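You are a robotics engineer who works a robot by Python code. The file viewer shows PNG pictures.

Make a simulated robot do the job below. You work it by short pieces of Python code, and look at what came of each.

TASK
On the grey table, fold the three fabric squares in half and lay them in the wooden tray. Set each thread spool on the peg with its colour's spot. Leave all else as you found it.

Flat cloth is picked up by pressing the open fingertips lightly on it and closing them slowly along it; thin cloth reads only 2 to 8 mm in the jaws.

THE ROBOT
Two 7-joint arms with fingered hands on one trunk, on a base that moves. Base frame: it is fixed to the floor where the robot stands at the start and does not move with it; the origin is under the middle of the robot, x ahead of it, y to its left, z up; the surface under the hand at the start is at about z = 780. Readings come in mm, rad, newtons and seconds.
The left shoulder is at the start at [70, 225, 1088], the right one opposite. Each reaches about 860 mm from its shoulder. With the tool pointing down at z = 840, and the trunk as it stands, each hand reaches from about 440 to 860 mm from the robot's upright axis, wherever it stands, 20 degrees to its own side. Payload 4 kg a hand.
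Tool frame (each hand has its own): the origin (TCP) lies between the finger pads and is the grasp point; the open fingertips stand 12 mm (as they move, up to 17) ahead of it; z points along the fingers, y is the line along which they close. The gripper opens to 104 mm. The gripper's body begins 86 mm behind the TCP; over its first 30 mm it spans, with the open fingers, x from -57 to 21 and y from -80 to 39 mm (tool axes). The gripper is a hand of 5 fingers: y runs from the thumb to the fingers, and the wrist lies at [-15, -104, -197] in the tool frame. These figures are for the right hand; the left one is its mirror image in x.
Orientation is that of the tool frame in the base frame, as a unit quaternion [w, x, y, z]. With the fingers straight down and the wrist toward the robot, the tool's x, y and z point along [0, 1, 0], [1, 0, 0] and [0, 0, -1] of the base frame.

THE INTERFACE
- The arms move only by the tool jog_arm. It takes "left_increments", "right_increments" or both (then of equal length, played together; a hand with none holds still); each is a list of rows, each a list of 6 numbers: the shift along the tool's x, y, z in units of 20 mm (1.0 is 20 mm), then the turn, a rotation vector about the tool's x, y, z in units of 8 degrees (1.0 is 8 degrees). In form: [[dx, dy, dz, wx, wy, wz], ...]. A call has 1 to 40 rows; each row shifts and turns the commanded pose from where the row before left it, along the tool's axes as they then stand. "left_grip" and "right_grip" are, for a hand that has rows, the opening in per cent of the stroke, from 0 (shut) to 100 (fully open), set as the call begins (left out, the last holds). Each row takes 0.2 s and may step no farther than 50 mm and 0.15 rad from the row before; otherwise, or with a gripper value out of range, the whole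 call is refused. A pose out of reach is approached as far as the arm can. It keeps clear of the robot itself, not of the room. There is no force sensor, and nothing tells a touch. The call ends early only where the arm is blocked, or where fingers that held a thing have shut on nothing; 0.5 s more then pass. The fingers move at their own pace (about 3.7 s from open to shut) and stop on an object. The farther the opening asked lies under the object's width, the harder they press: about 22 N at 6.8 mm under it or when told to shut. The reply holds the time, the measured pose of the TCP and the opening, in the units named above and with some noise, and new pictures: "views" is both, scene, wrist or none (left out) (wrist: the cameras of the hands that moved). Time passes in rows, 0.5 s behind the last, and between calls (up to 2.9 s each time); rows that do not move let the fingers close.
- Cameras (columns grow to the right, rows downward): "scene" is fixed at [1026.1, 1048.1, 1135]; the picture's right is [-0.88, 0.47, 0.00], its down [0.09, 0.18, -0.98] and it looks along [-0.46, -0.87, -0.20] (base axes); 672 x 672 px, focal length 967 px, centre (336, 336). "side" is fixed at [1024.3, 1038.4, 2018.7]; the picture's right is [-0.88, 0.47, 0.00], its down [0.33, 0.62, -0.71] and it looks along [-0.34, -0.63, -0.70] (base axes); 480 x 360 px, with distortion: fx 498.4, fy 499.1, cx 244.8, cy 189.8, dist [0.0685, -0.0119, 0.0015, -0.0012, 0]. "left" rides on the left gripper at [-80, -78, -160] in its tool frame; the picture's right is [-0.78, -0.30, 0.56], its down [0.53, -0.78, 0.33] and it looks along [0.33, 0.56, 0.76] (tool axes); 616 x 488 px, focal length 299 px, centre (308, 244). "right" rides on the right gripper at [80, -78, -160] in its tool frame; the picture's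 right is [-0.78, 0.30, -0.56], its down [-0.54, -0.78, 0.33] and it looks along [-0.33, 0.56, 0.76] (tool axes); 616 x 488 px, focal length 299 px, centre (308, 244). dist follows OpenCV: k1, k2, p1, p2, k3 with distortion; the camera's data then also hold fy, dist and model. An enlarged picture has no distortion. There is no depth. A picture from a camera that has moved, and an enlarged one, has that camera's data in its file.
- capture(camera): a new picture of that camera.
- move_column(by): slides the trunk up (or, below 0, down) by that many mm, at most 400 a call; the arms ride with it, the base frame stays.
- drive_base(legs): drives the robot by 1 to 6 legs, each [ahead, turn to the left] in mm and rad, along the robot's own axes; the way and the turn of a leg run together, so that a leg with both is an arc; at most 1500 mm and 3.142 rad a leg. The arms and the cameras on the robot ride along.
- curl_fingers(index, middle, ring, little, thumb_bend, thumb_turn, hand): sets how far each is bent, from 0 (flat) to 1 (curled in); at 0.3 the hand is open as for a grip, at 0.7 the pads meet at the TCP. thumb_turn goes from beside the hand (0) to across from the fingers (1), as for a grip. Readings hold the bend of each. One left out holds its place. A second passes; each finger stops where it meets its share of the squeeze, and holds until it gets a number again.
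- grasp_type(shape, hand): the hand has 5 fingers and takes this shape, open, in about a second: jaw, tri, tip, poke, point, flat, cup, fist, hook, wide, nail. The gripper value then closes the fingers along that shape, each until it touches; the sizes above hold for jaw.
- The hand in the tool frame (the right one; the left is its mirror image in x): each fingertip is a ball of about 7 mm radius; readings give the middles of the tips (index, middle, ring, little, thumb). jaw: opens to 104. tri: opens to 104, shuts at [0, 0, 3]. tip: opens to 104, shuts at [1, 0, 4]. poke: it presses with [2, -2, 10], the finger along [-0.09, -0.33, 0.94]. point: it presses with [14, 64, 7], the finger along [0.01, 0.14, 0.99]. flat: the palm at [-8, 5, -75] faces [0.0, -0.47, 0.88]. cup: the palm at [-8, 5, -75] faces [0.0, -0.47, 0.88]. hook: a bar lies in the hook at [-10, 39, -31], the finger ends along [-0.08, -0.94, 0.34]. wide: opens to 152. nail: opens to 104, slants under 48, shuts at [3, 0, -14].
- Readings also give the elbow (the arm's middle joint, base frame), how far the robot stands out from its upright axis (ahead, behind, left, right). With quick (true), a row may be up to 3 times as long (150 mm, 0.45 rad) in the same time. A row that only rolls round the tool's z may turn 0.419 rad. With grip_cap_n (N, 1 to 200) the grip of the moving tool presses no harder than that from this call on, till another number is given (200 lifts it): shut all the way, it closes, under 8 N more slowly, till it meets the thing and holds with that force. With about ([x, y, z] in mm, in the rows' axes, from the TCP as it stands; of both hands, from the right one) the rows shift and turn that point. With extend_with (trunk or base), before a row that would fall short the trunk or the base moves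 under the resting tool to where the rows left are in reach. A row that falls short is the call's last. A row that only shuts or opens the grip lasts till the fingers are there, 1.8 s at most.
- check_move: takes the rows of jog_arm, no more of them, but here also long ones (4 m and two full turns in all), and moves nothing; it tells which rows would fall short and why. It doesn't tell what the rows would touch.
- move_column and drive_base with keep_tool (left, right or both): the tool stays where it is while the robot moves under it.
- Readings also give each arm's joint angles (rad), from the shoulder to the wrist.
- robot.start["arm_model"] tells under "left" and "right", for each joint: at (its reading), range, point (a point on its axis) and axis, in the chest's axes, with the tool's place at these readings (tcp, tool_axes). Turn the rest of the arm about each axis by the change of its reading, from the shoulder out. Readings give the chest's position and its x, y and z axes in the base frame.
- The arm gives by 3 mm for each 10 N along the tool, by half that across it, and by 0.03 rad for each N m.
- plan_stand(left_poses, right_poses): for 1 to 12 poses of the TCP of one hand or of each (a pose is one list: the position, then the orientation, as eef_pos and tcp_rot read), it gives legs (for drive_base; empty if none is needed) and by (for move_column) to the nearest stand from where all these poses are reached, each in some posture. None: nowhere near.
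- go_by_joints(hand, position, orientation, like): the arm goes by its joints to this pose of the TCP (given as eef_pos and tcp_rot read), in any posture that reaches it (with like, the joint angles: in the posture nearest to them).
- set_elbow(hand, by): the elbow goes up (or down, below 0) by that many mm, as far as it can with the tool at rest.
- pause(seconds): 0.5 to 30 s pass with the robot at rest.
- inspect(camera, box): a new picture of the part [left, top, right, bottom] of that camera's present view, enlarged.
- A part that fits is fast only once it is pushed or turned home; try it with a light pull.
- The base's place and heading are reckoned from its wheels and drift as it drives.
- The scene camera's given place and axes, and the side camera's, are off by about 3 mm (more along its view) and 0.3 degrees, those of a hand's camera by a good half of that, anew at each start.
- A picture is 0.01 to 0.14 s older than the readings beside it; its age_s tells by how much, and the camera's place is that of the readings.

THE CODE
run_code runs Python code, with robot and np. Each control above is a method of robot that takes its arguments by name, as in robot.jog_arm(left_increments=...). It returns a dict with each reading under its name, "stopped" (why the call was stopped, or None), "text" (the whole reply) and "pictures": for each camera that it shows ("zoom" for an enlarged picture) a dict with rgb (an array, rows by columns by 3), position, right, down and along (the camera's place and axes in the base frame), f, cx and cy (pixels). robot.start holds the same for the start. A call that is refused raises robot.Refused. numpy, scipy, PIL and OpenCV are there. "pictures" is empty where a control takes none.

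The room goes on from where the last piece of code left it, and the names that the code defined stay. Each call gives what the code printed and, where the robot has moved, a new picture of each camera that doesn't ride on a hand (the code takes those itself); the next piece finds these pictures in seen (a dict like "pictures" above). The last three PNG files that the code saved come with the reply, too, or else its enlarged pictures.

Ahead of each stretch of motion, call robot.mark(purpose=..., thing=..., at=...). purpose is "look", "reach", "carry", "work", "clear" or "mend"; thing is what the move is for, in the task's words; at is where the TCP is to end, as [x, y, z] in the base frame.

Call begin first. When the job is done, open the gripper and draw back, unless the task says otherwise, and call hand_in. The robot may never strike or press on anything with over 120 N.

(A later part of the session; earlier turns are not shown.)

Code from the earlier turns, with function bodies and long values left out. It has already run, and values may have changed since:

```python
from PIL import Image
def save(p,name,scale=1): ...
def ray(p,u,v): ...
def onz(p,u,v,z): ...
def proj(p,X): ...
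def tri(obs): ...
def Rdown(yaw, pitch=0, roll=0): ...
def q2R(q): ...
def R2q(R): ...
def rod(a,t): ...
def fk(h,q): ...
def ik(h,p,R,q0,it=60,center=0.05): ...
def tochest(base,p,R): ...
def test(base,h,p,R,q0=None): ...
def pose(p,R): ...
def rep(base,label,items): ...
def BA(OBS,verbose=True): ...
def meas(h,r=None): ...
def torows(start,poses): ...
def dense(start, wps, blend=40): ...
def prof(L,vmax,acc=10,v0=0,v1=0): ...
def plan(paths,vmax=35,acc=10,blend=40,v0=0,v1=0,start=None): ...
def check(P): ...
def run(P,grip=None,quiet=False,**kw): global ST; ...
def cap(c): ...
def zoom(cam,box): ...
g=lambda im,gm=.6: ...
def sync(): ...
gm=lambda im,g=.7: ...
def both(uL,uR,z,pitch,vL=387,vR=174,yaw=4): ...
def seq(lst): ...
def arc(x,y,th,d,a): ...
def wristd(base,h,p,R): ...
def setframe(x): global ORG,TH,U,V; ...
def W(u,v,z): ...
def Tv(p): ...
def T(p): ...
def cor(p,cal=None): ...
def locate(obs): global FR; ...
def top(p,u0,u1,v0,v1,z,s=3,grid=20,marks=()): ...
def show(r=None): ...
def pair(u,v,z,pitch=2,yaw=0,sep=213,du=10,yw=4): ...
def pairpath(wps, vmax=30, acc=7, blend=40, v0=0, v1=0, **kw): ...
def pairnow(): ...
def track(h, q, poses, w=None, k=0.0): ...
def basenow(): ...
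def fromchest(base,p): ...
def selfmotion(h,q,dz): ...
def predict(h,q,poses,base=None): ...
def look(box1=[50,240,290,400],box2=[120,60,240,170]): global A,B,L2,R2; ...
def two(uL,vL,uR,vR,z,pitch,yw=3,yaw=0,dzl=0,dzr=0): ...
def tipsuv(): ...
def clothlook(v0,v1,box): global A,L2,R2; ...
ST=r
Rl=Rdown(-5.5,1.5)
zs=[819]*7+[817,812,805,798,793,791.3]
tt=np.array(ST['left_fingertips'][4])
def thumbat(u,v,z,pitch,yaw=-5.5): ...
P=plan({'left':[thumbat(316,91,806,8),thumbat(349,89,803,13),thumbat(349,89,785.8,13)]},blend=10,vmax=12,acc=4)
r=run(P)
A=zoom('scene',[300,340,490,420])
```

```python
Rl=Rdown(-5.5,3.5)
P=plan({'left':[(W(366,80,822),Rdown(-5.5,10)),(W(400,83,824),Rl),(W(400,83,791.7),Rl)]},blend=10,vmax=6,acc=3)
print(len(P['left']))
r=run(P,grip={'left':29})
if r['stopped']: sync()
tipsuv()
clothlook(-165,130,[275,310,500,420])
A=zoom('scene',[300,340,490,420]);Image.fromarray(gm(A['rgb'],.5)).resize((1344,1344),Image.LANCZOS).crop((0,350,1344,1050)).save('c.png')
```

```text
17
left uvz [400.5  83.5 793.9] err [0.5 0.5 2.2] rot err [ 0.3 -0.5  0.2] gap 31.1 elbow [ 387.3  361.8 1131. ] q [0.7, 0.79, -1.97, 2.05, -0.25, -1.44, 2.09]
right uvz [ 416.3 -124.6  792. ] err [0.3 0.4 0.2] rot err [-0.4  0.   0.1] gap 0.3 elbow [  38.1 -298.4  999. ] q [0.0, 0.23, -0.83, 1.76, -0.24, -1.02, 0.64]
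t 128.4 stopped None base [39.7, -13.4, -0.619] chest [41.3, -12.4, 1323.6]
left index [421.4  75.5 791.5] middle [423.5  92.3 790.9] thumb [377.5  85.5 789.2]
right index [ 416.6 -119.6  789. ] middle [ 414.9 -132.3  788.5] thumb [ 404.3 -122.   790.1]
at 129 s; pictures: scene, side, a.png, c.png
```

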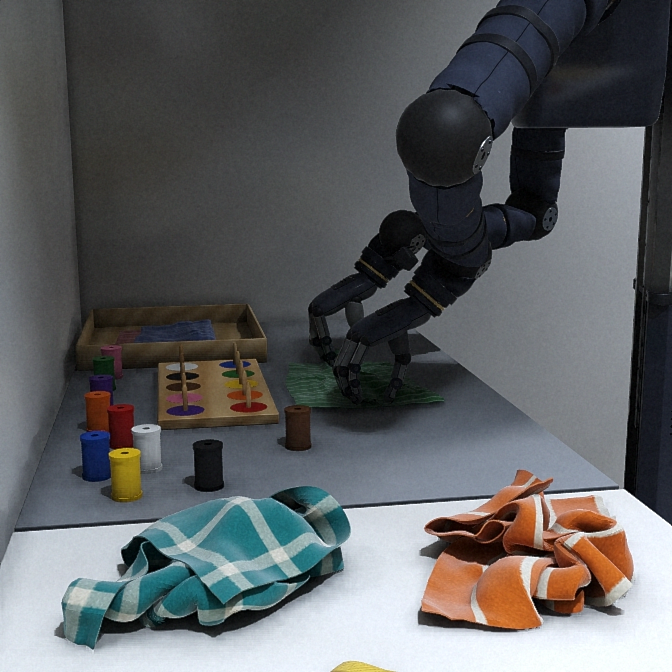

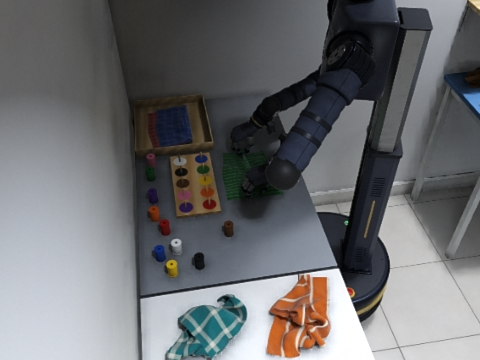

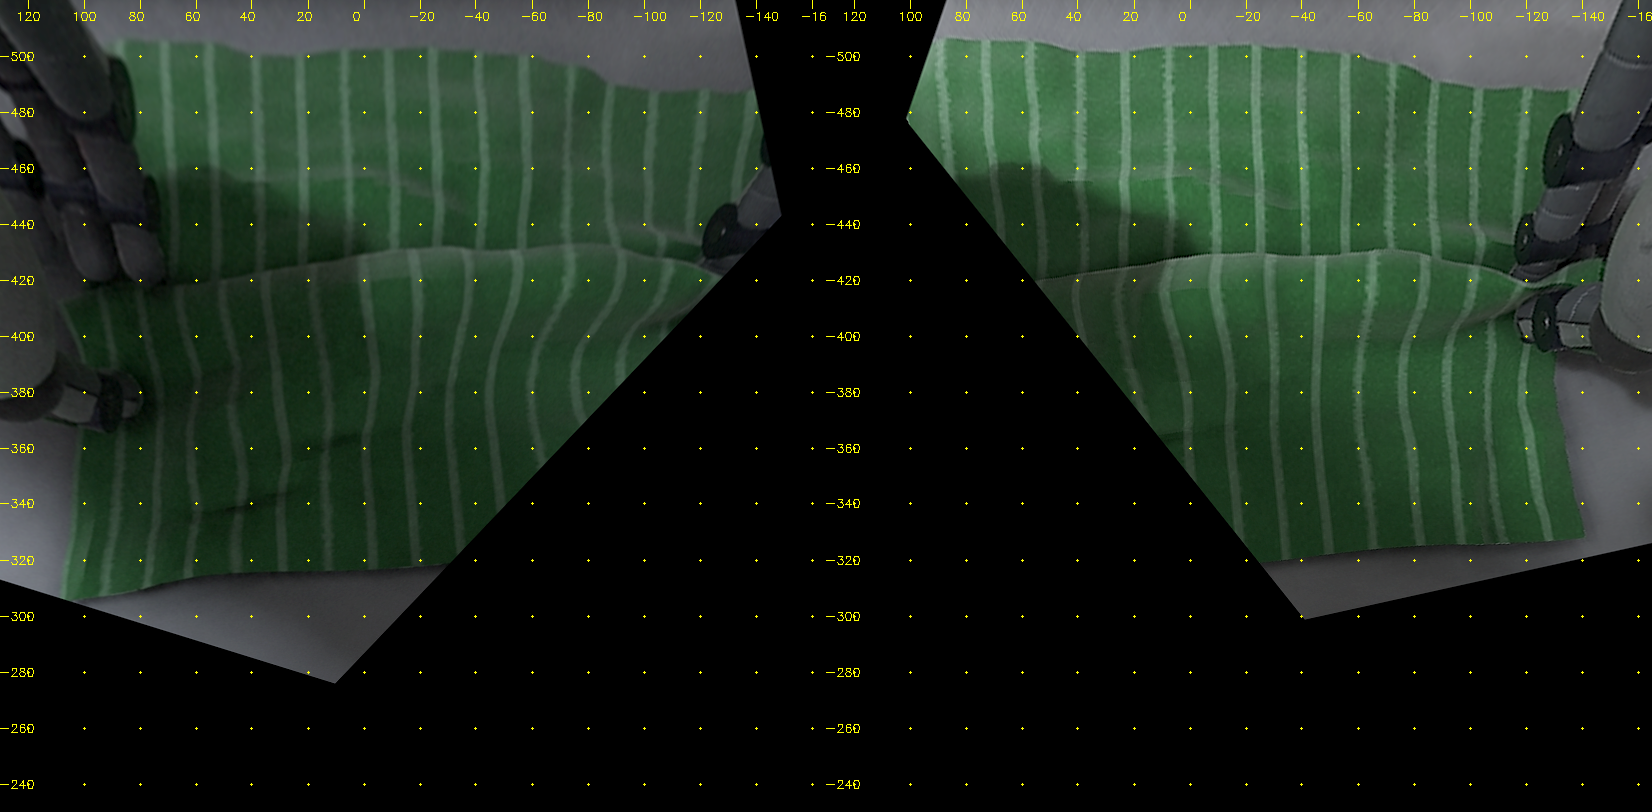

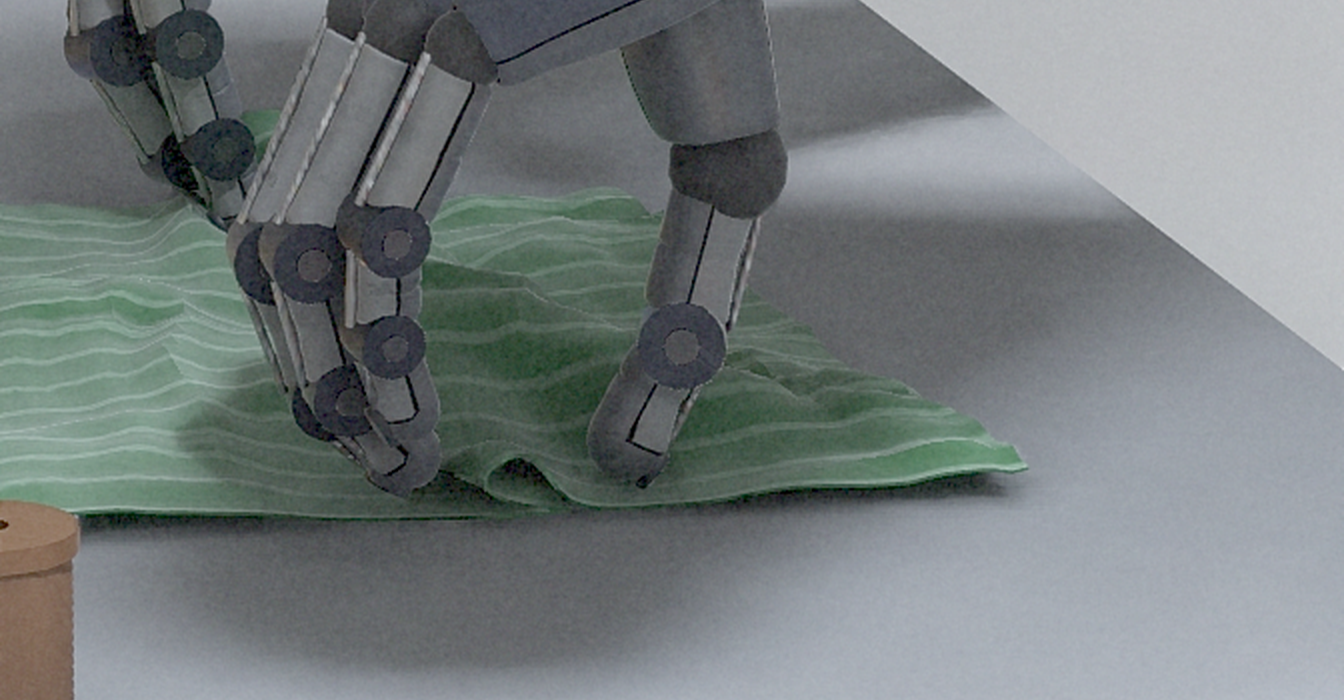

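```python
r=run({'left':[(W(u,83.5,791.7),Rdown(-5.5,p)) for u,p in [(398,2.2),(395.5,1.5),(393,1.5),(392,1.5)]]},grip={'left':14})
if r['stopped']: sync()
tipsuv()
clothlook(-165,130,[275,310,500,420])
A=zoom('scene',[300,340,490,420]);Image.fromarray(gm(A['rgb'],.5)).resize((1344,1344),Image.LANCZOS).crop((0,350,1344,1050)).save('c.png')
A1=zoom('left',[250,200,450,370]);Image.fromarray(gm(A1['rgb'],.42)).resize((924,732)).save('b.png')
```

```text
left uvz [392.5  83.3 794.1] err [ 0.5 -0.2  2.4] rot err [-0.   0.   0.1] gap 13.8 elbow [ 390.4  361.7 1134. ] q [0.72, 0.8, -1.99, 2.07, -0.2, -1.43, 2.09]
right uvz [ 416.3 -124.6  792. ] err [0.3 0.4 0.2] rot err [-0.4  0.   0.1] gap 0.3 elbow [  38.1 -298.4  999. ] q [0.0, 0.23, -0.83, 1.76, -0.24, -1.02, 0.64]
t 130.2 stopped None base [39.7, -13.4, -0.619] chest [41.2, -12.4, 1323.6]
left index [402.1  77.1 792.8] middle [407.5  92.8 791.5] thumb [388.9  82.7 794.9]
right index [ 416.6 -119.6  789. ] middle [ 414.9 -132.3  788.5] thumb [ 404.3 -122.   790.1]
at 130 s; pictures: scene, side, a.png, c.png, b.png
```

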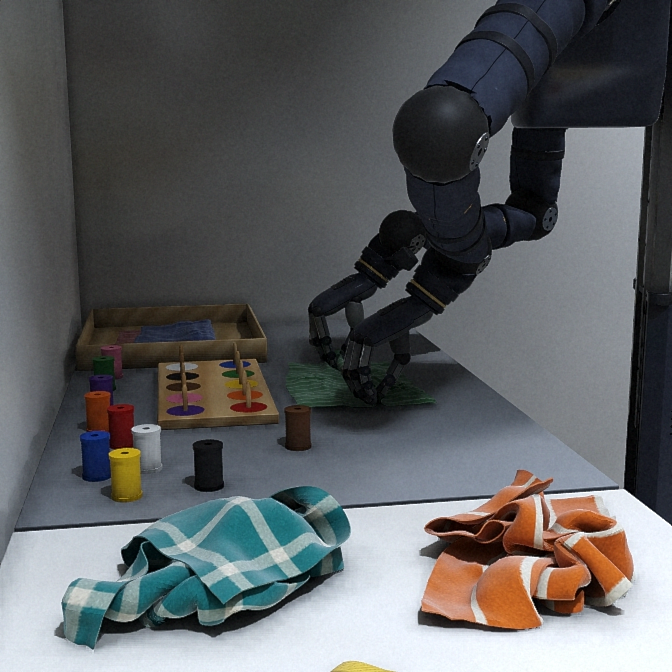

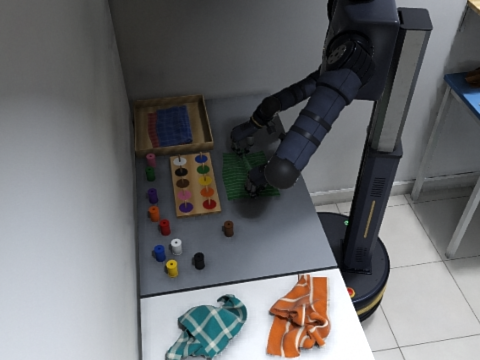

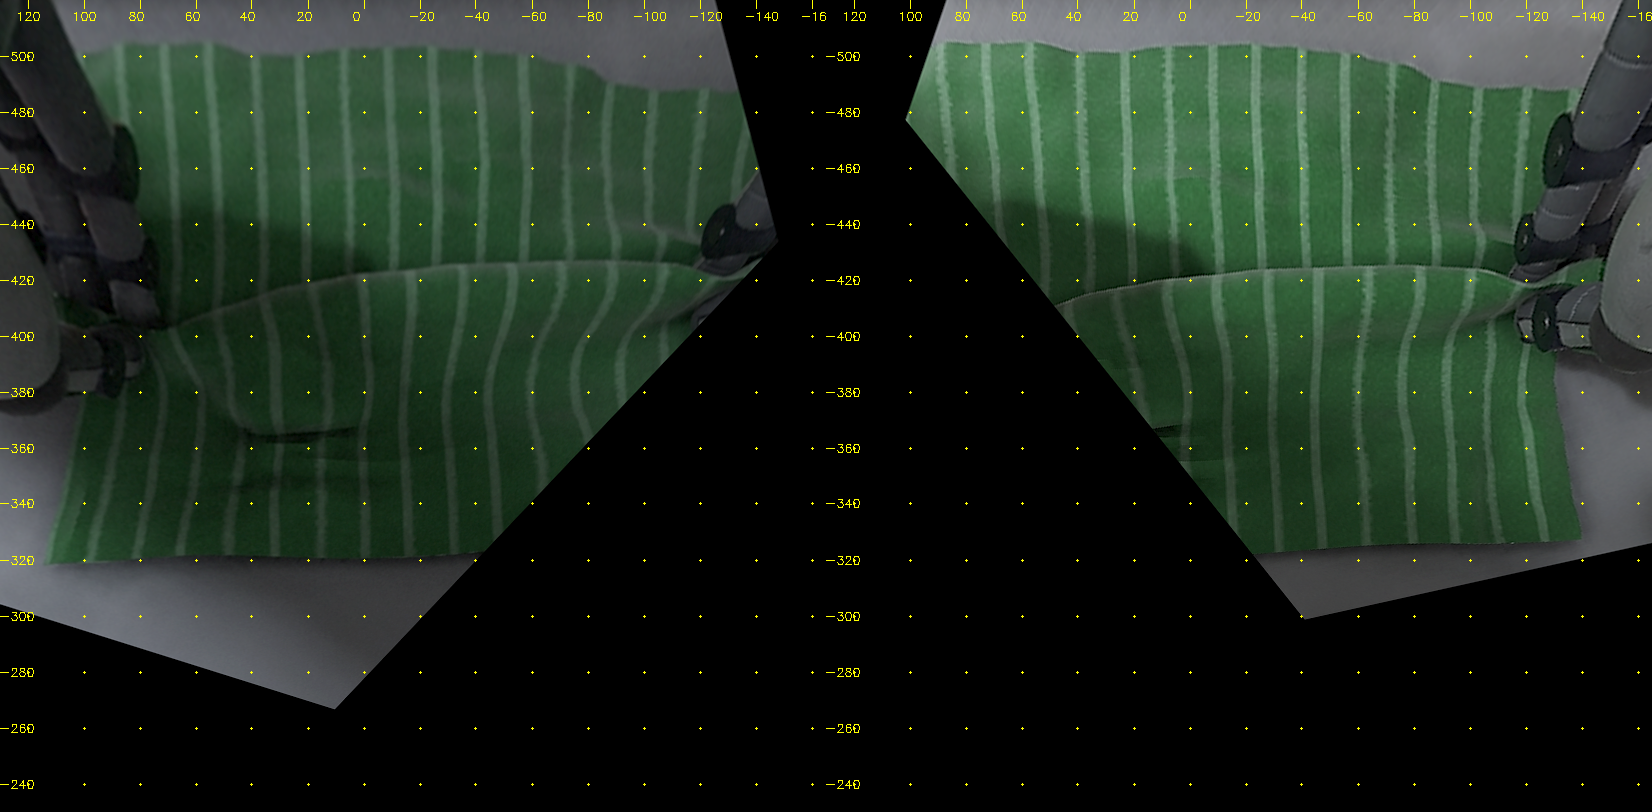

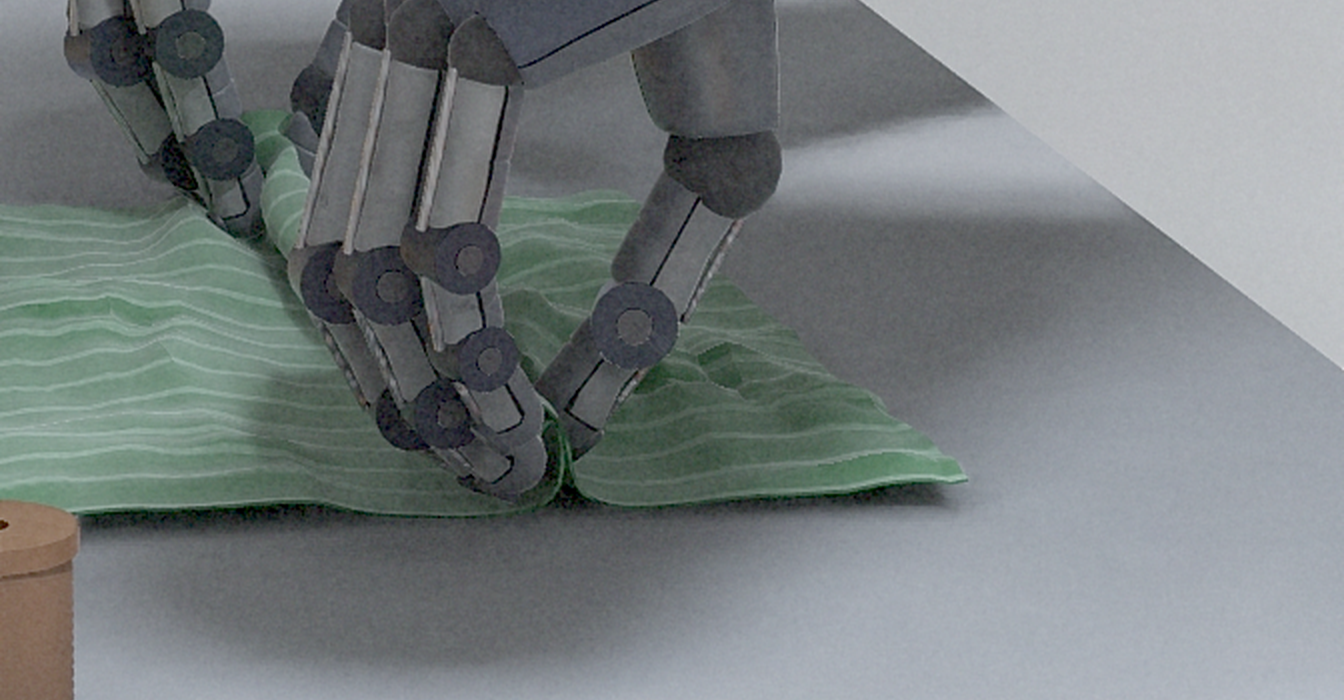

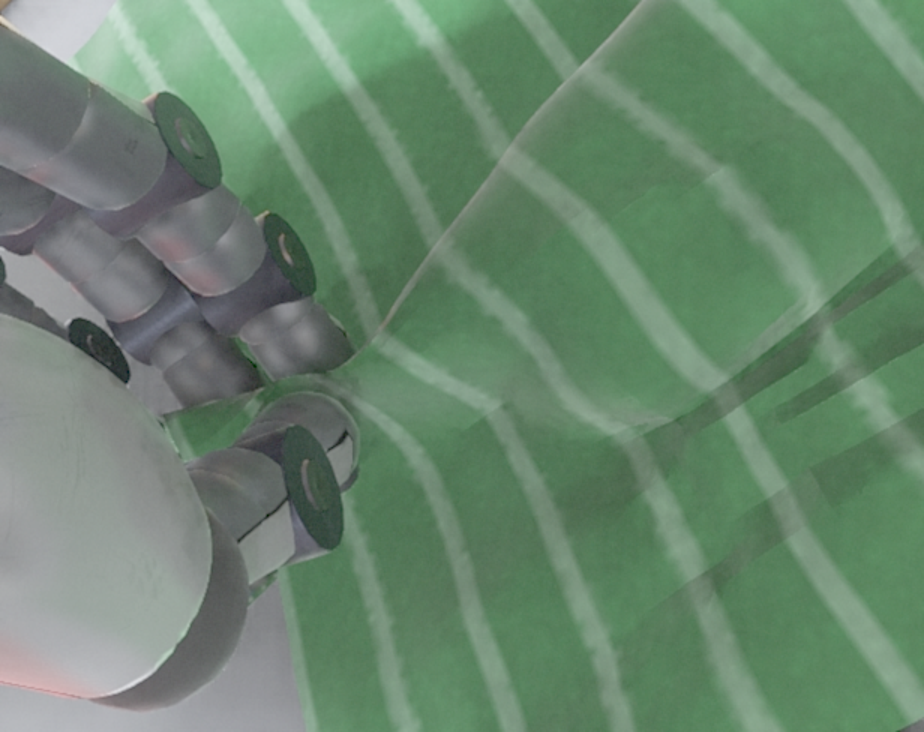

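```python
r=run({'left':[(W(u,83,791.8),Rdown(-5.5,2.5)) for u in (395,398,402,406,410,414)]},grip={'left':21})
if r['stopped']: sync()
tipsuv()
clothlook(-165,130,[275,310,500,420])
A=zoom('scene',[280,340,470,420]);Image.fromarray(gm(A['rgb'],.5)).resize((1344,1344),Image.LANCZOS).crop((0,350,1344,1050)).save('c.png')
```

```text
left uvz [414.6  83.  794.1] err [ 0.6 -0.   2.3] rot err [-0.1  0.   0.1] gap 22.3 elbow [ 394.2  363.  1140. ] q [0.74, 0.81, -1.96, 2.04, -0.19, -1.39, 2.08]
right uvz [ 416.3 -124.6  792. ] err [0.3 0.4 0.2] rot err [-0.4  0.   0.1] gap 0.3 elbow [  38.1 -298.4  999. ] q [0.0, 0.23, -0.83, 1.76, -0.24, -1.02, 0.64]
t 131.8 stopped None base [39.7, -13.4, -0.619] chest [41.3, -12.3, 1323.6]
left index [431.8  75.2 791. ] middle [434.   92.6 790.2] thumb [395.8  84.9 790.7]
right index [ 416.6 -119.6  789. ] middle [ 414.9 -132.3  788.5] thumb [ 404.3 -122.   790.1]
at 135 s; pictures: scene, side, a.png, c.png
```

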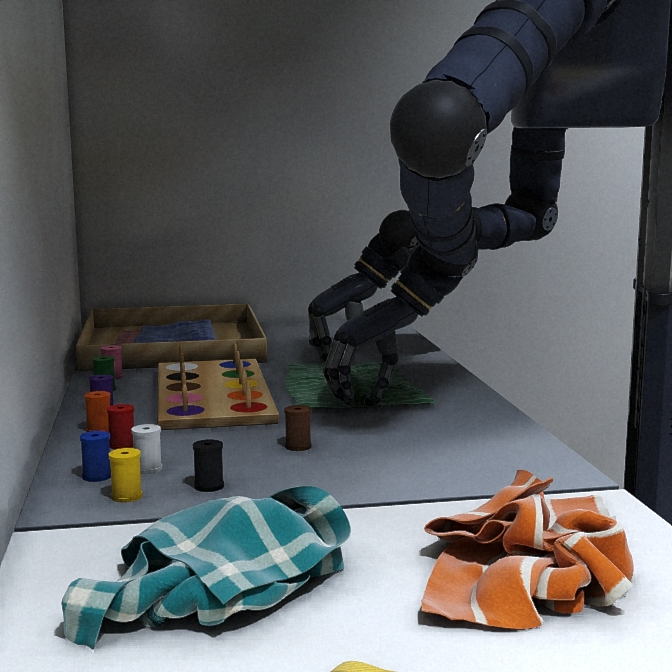

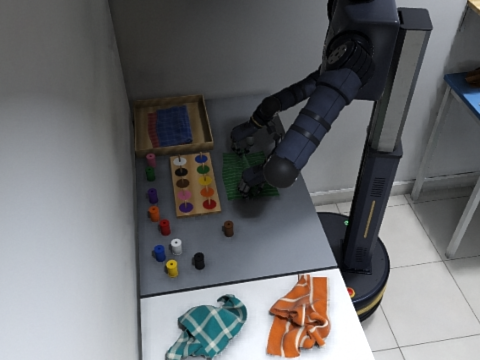

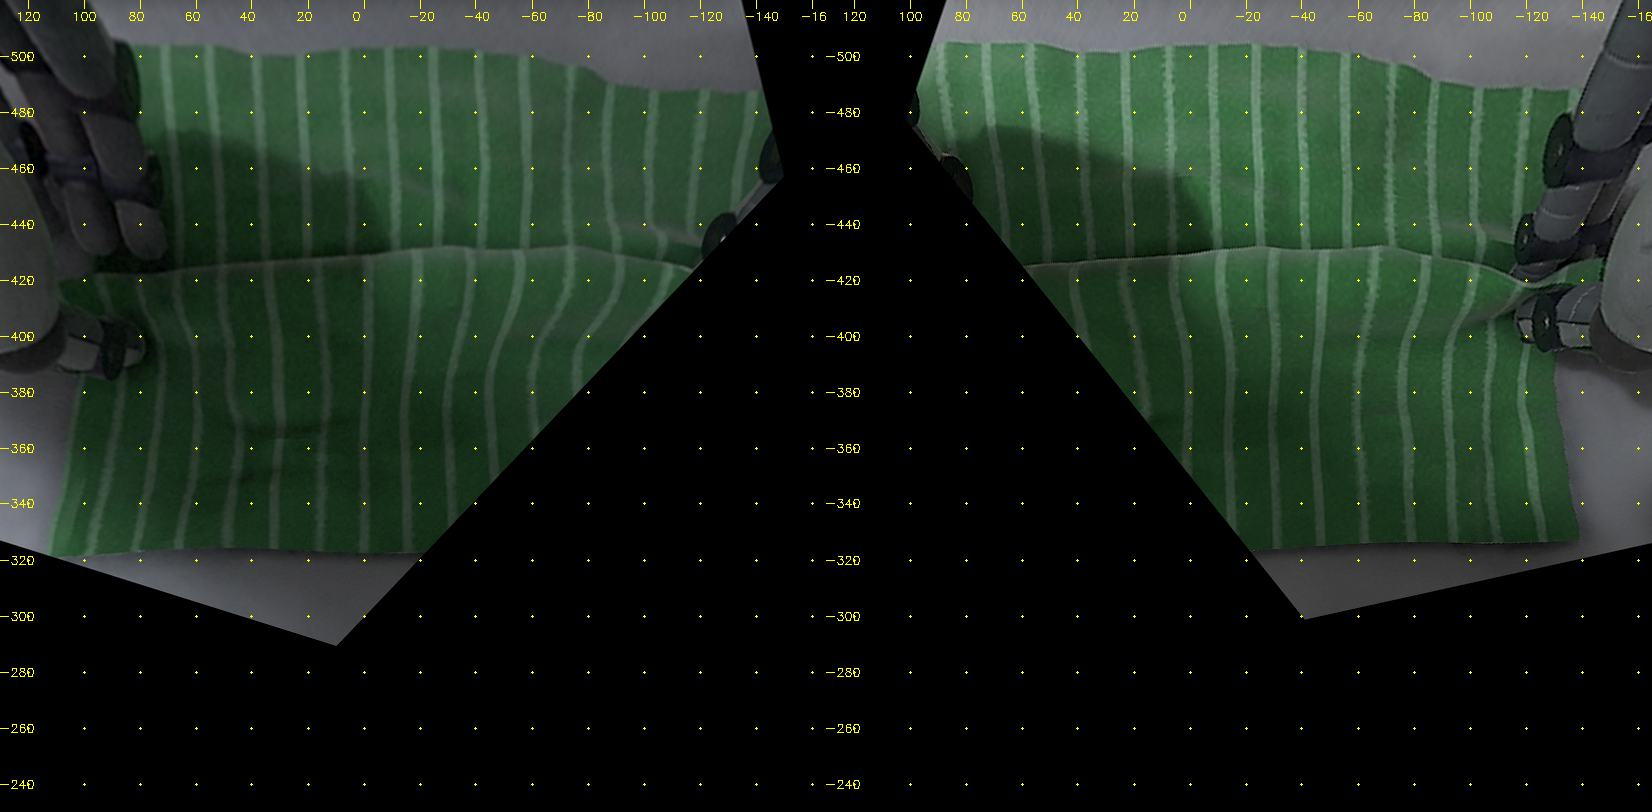

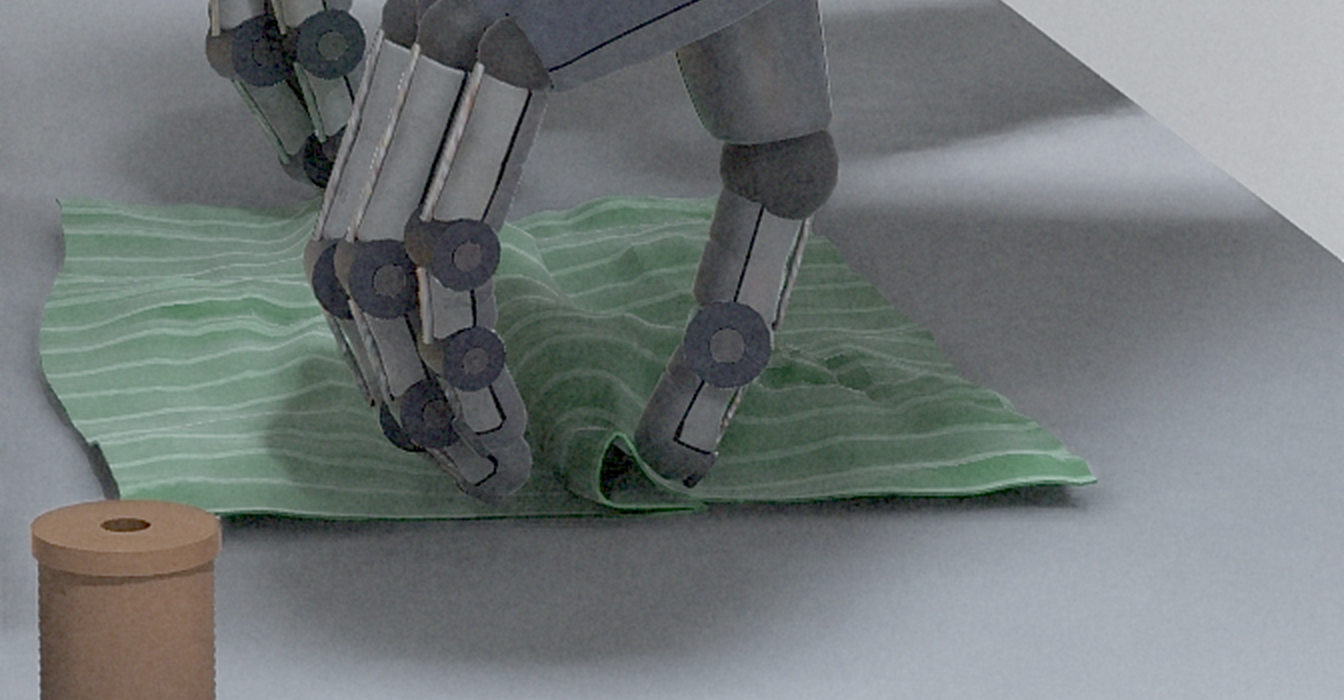

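```python
r=run({'left':[(W(u,83,z),Rdown(-5.5,p)) for u,z,p in [(413,792,5),(409,792,5.5),(404,792,5.5),(399,792,5.5),(394,792,5.5),(390,792,5),(387,792,4.5)]]})
if r['stopped']: sync()
tipsuv()
clothlook(-165,130,[275,310,500,420])
A=zoom('scene',[280,340,470,420]);Image.fromarray(gm(A['rgb'],.5)).resize((1344,1344),Image.LANCZOS).crop((0,350,1344,1050)).save('c.png')
```

```text
left uvz [386.4  83.2 794.6] err [-0.6  0.2  2.6] rot err [0.1 0.  0.2] gap 20.1 elbow [ 385.   358.9 1126. ] q [0.68, 0.78, -2.0, 2.07, -0.28, -1.49, 2.12]
right uvz [ 416.4 -124.7  791.9] err [0.4 0.3 0.1] rot err [-0.4  0.   0.1] gap 0.3 elbow [  38.1 -298.4  999. ] q [0.0, 0.23, -0.83, 1.76, -0.23, -1.02, 0.64]
t 140.9 stopped None base [39.7, -13.4, -0.619] chest [41.2, -12.4, 1323.0]
left index [403.7  75.5 792.1] middle [405.9  92.9 791.3] thumb [367.1  84.8 789. ]
right index [ 416.6 -119.7  788.9] middle [ 414.9 -132.4  788.4] thumb [ 404.3 -122.   790. ]
at 141 s; pictures: scene, side, a.png, c.png
```

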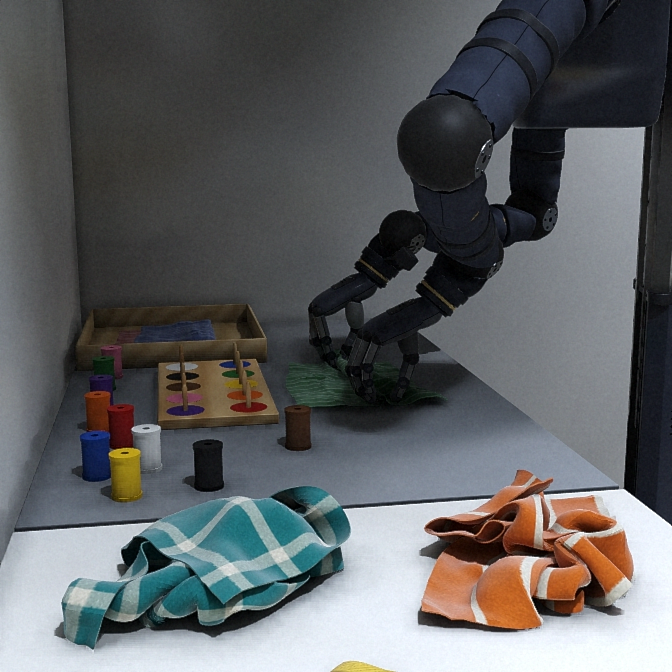

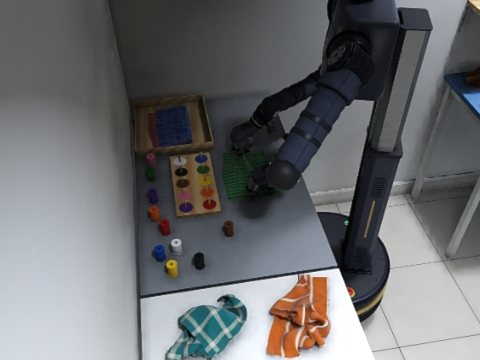

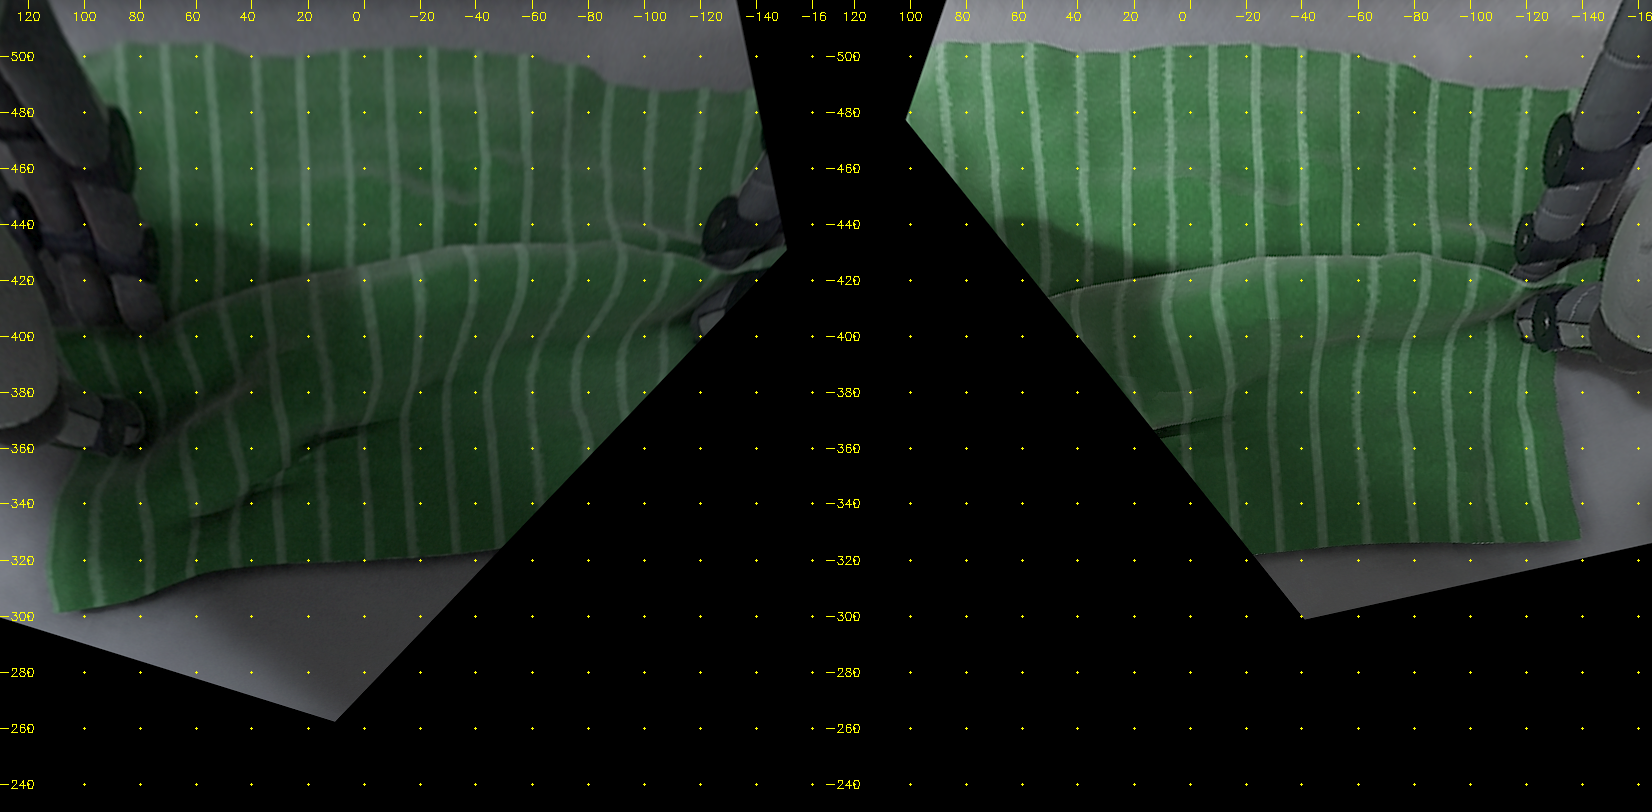

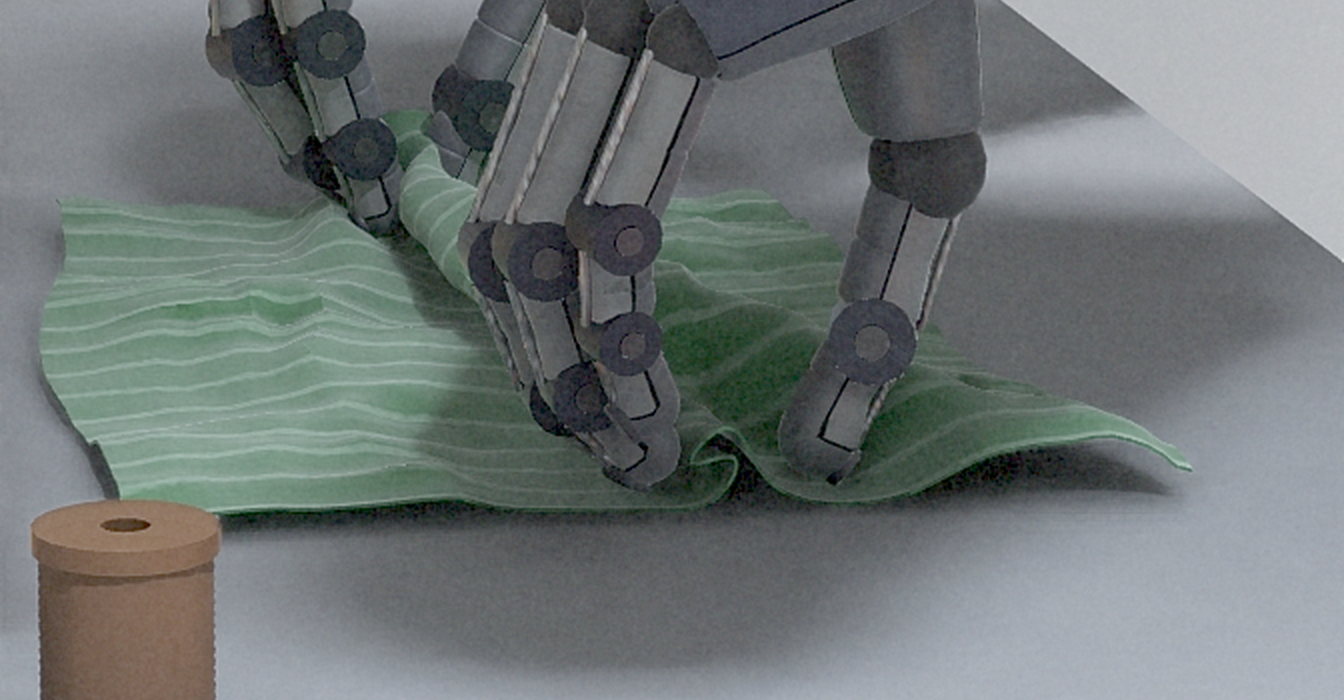

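```python
robot.mark(purpose='mend',thing='green fabric square',at=W(328,85,803).tolist())
tL=np.array([0,-59,2.]);
def th(h,u,v,z,pitch=13):
    R=Rdown(-5.5 if h=='left' else .5,pitch);return (W(u,v,z)-R@tL,R)
Pa={'left':[(W(386,83,z),Rdown(-5.5,4.5)) for z in (795,800,806,812)],'right':[(W(u,-124.5,z),Rdown(.5,2)) for u,z in ((414,793),(412,797),(410,804),(409,812))]}
st={h:Pa[h][-1] for h in Pa}
Pb=plan({'left':[(W(385,84,828),Rdown(-5.5,10)),th('left',328,88,812),th('left',328,88,787)],'right':[(W(410,-123,838),Rdown(.5,10)),th('right',356,-118,815),th('right',356,-118,787)]},blend=10,vmax=7,acc=3,v0=6,start=st)
P={h:Pa[h]+Pb[h] for h in Pa}
n=14
Pc={'left':[th('left',328-56*i/n,88+2*i/n,786.8) for i in range(1,n+1)],'right':[th('right',356-97*i/n,-118+4*i/n,786.8) for i in range(1,n+1)]}
Pall={h:P[h]+Pc[h] for h in P};print(len(P['left']),check(Pall).split('\n')[0])
r=run(P,grip={'left':100,'right':100})
if r['stopped']: sync()
tipsuv()
clothlook(-165,130,[275,310,500,420])
```

```text
17 every row is in reach
left uvz [384.9  82.2 804. ] err [ 0.1 -0.3  1.8] rot err [-0.  -0.1  0.2] gap 97.6 elbow [ 375.2  353.7 1112. ] q [0.62, 0.74, -2.03, 2.05, -0.46, -1.62, 2.15]
right uvz [ 413.4 -116.7  802.8] err [0.3 0.8 0.6] rot err [-0.2 -0.   0.1] gap 96.7 elbow [   3.1 -293.9 1001. ] q [-0.1, 0.25, -0.84, 1.8, -0.48, -0.83, 0.78]
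t 144.9 stopped None base [39.7, -13.4, -0.619] chest [41.4, -12.3, 1323.8]
left index [440.   72.  814.1] middle [443.8  88.5 813.6] thumb [329.   87.3 790.1]
right index [ 470.3 -109.4  812.6] middle [ 471.6 -126.8  812.8] thumb [ 355.3 -116.7  787.6]
at 147 s; pictures: scene, side, a.png, c.png
```

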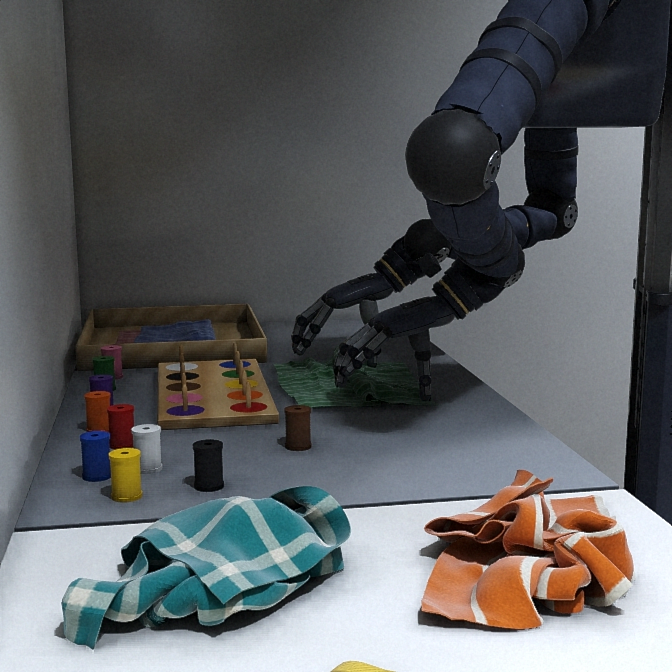

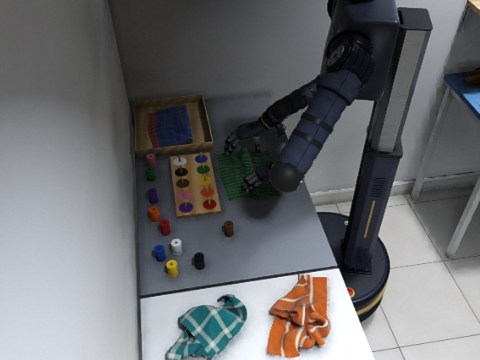

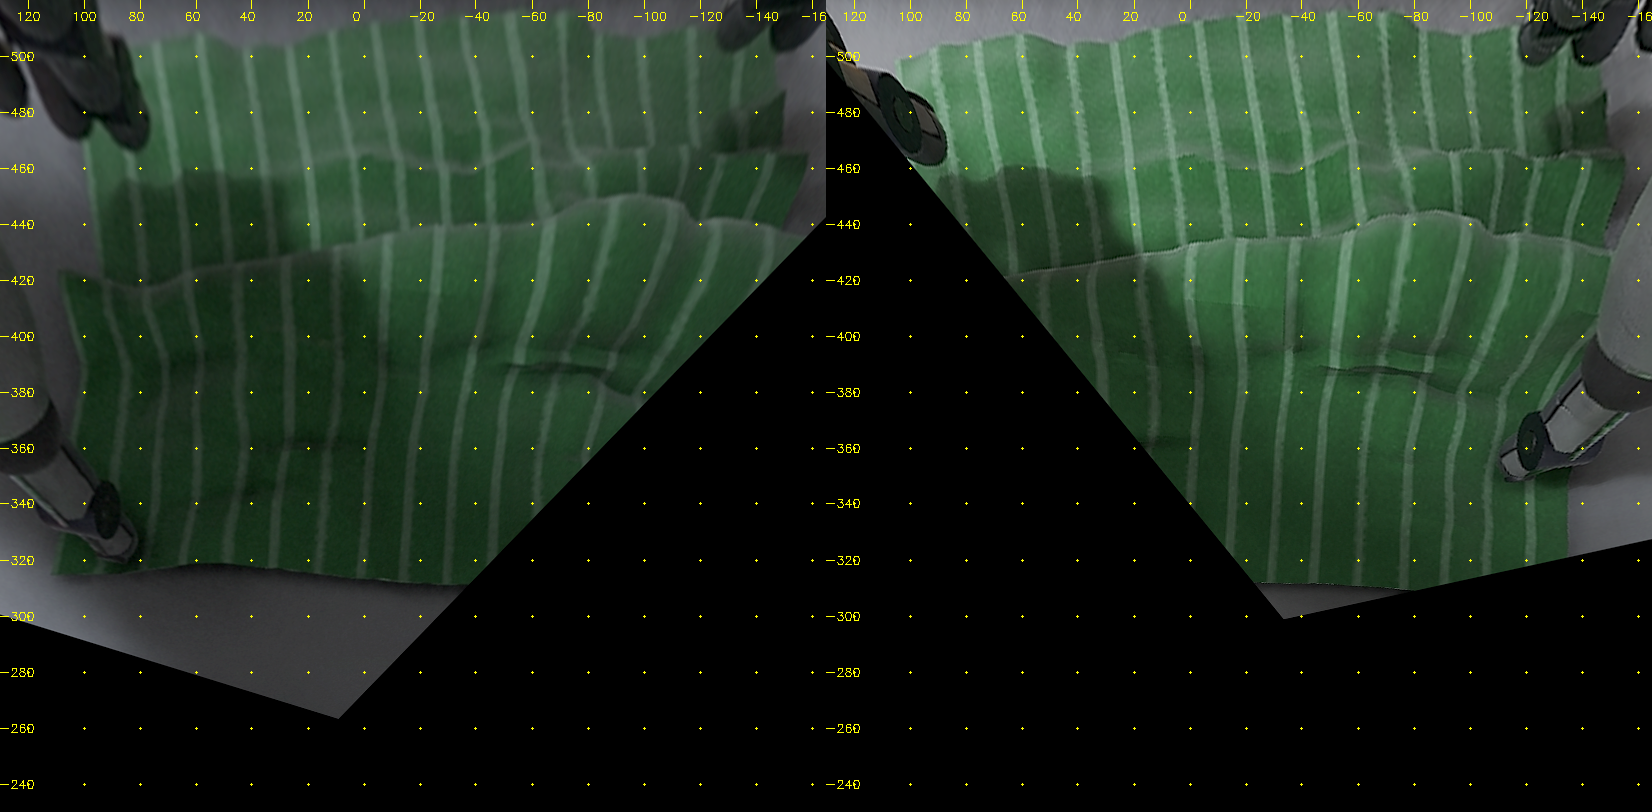

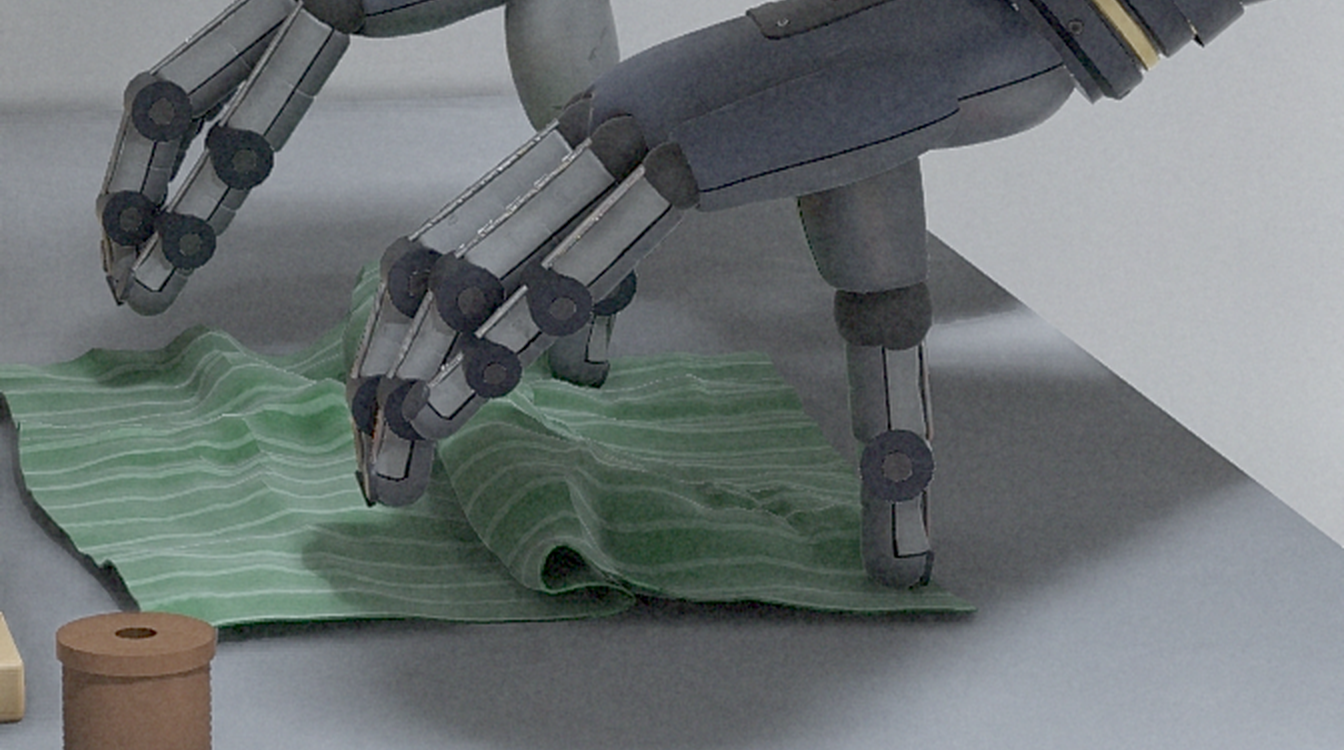

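```python
n=12
Pc={'left':[th('left',328-70*i/n,88+2*i/n,786.8,12) for i in range(1,n+1)],'right':[th('right',356-66*i/n,-118+2*i/n,785.6,12) for i in range(1,n+1)]}
r=run(Pc)
if r['stopped']: sync()
tipsuv()
clothlook(-165,130,[275,310,500,420])
```

```text
left uvz [315.2  84.6 803. ] err [0.2 0.1 2. ] rot err [ 0.1 -0.1  0.3] gap 97.6 elbow [ 340.4  350.8 1082. ] q [0.46, 0.7, -2.04, 2.08, -0.58, -1.75, 2.14]
right uvz [ 349.7 -115.1  802. ] err [2.4 0.4 2.2] rot err [ 0.  -0.2 -0.2] gap 92.8 elbow [ -52.4 -298.2 1014. ] q [-0.27, 0.32, -0.83, 1.92, -0.58, -0.82, 0.82]
t 152.3 stopped None base [39.7, -13.4, -0.619] chest [41.4, -12.0, 1323.9]
left index [370.4  74.4 812.1] middle [374.2  91.  811.6] thumb [259.1  89.7 790.1]
right index [ 406.8 -108.1  810.9] middle [ 408.  -125.5  810.9] thumb [ 302.5 -113.6  788.7]
at 155 s; pictures: scene, side, a.png, c.png
```

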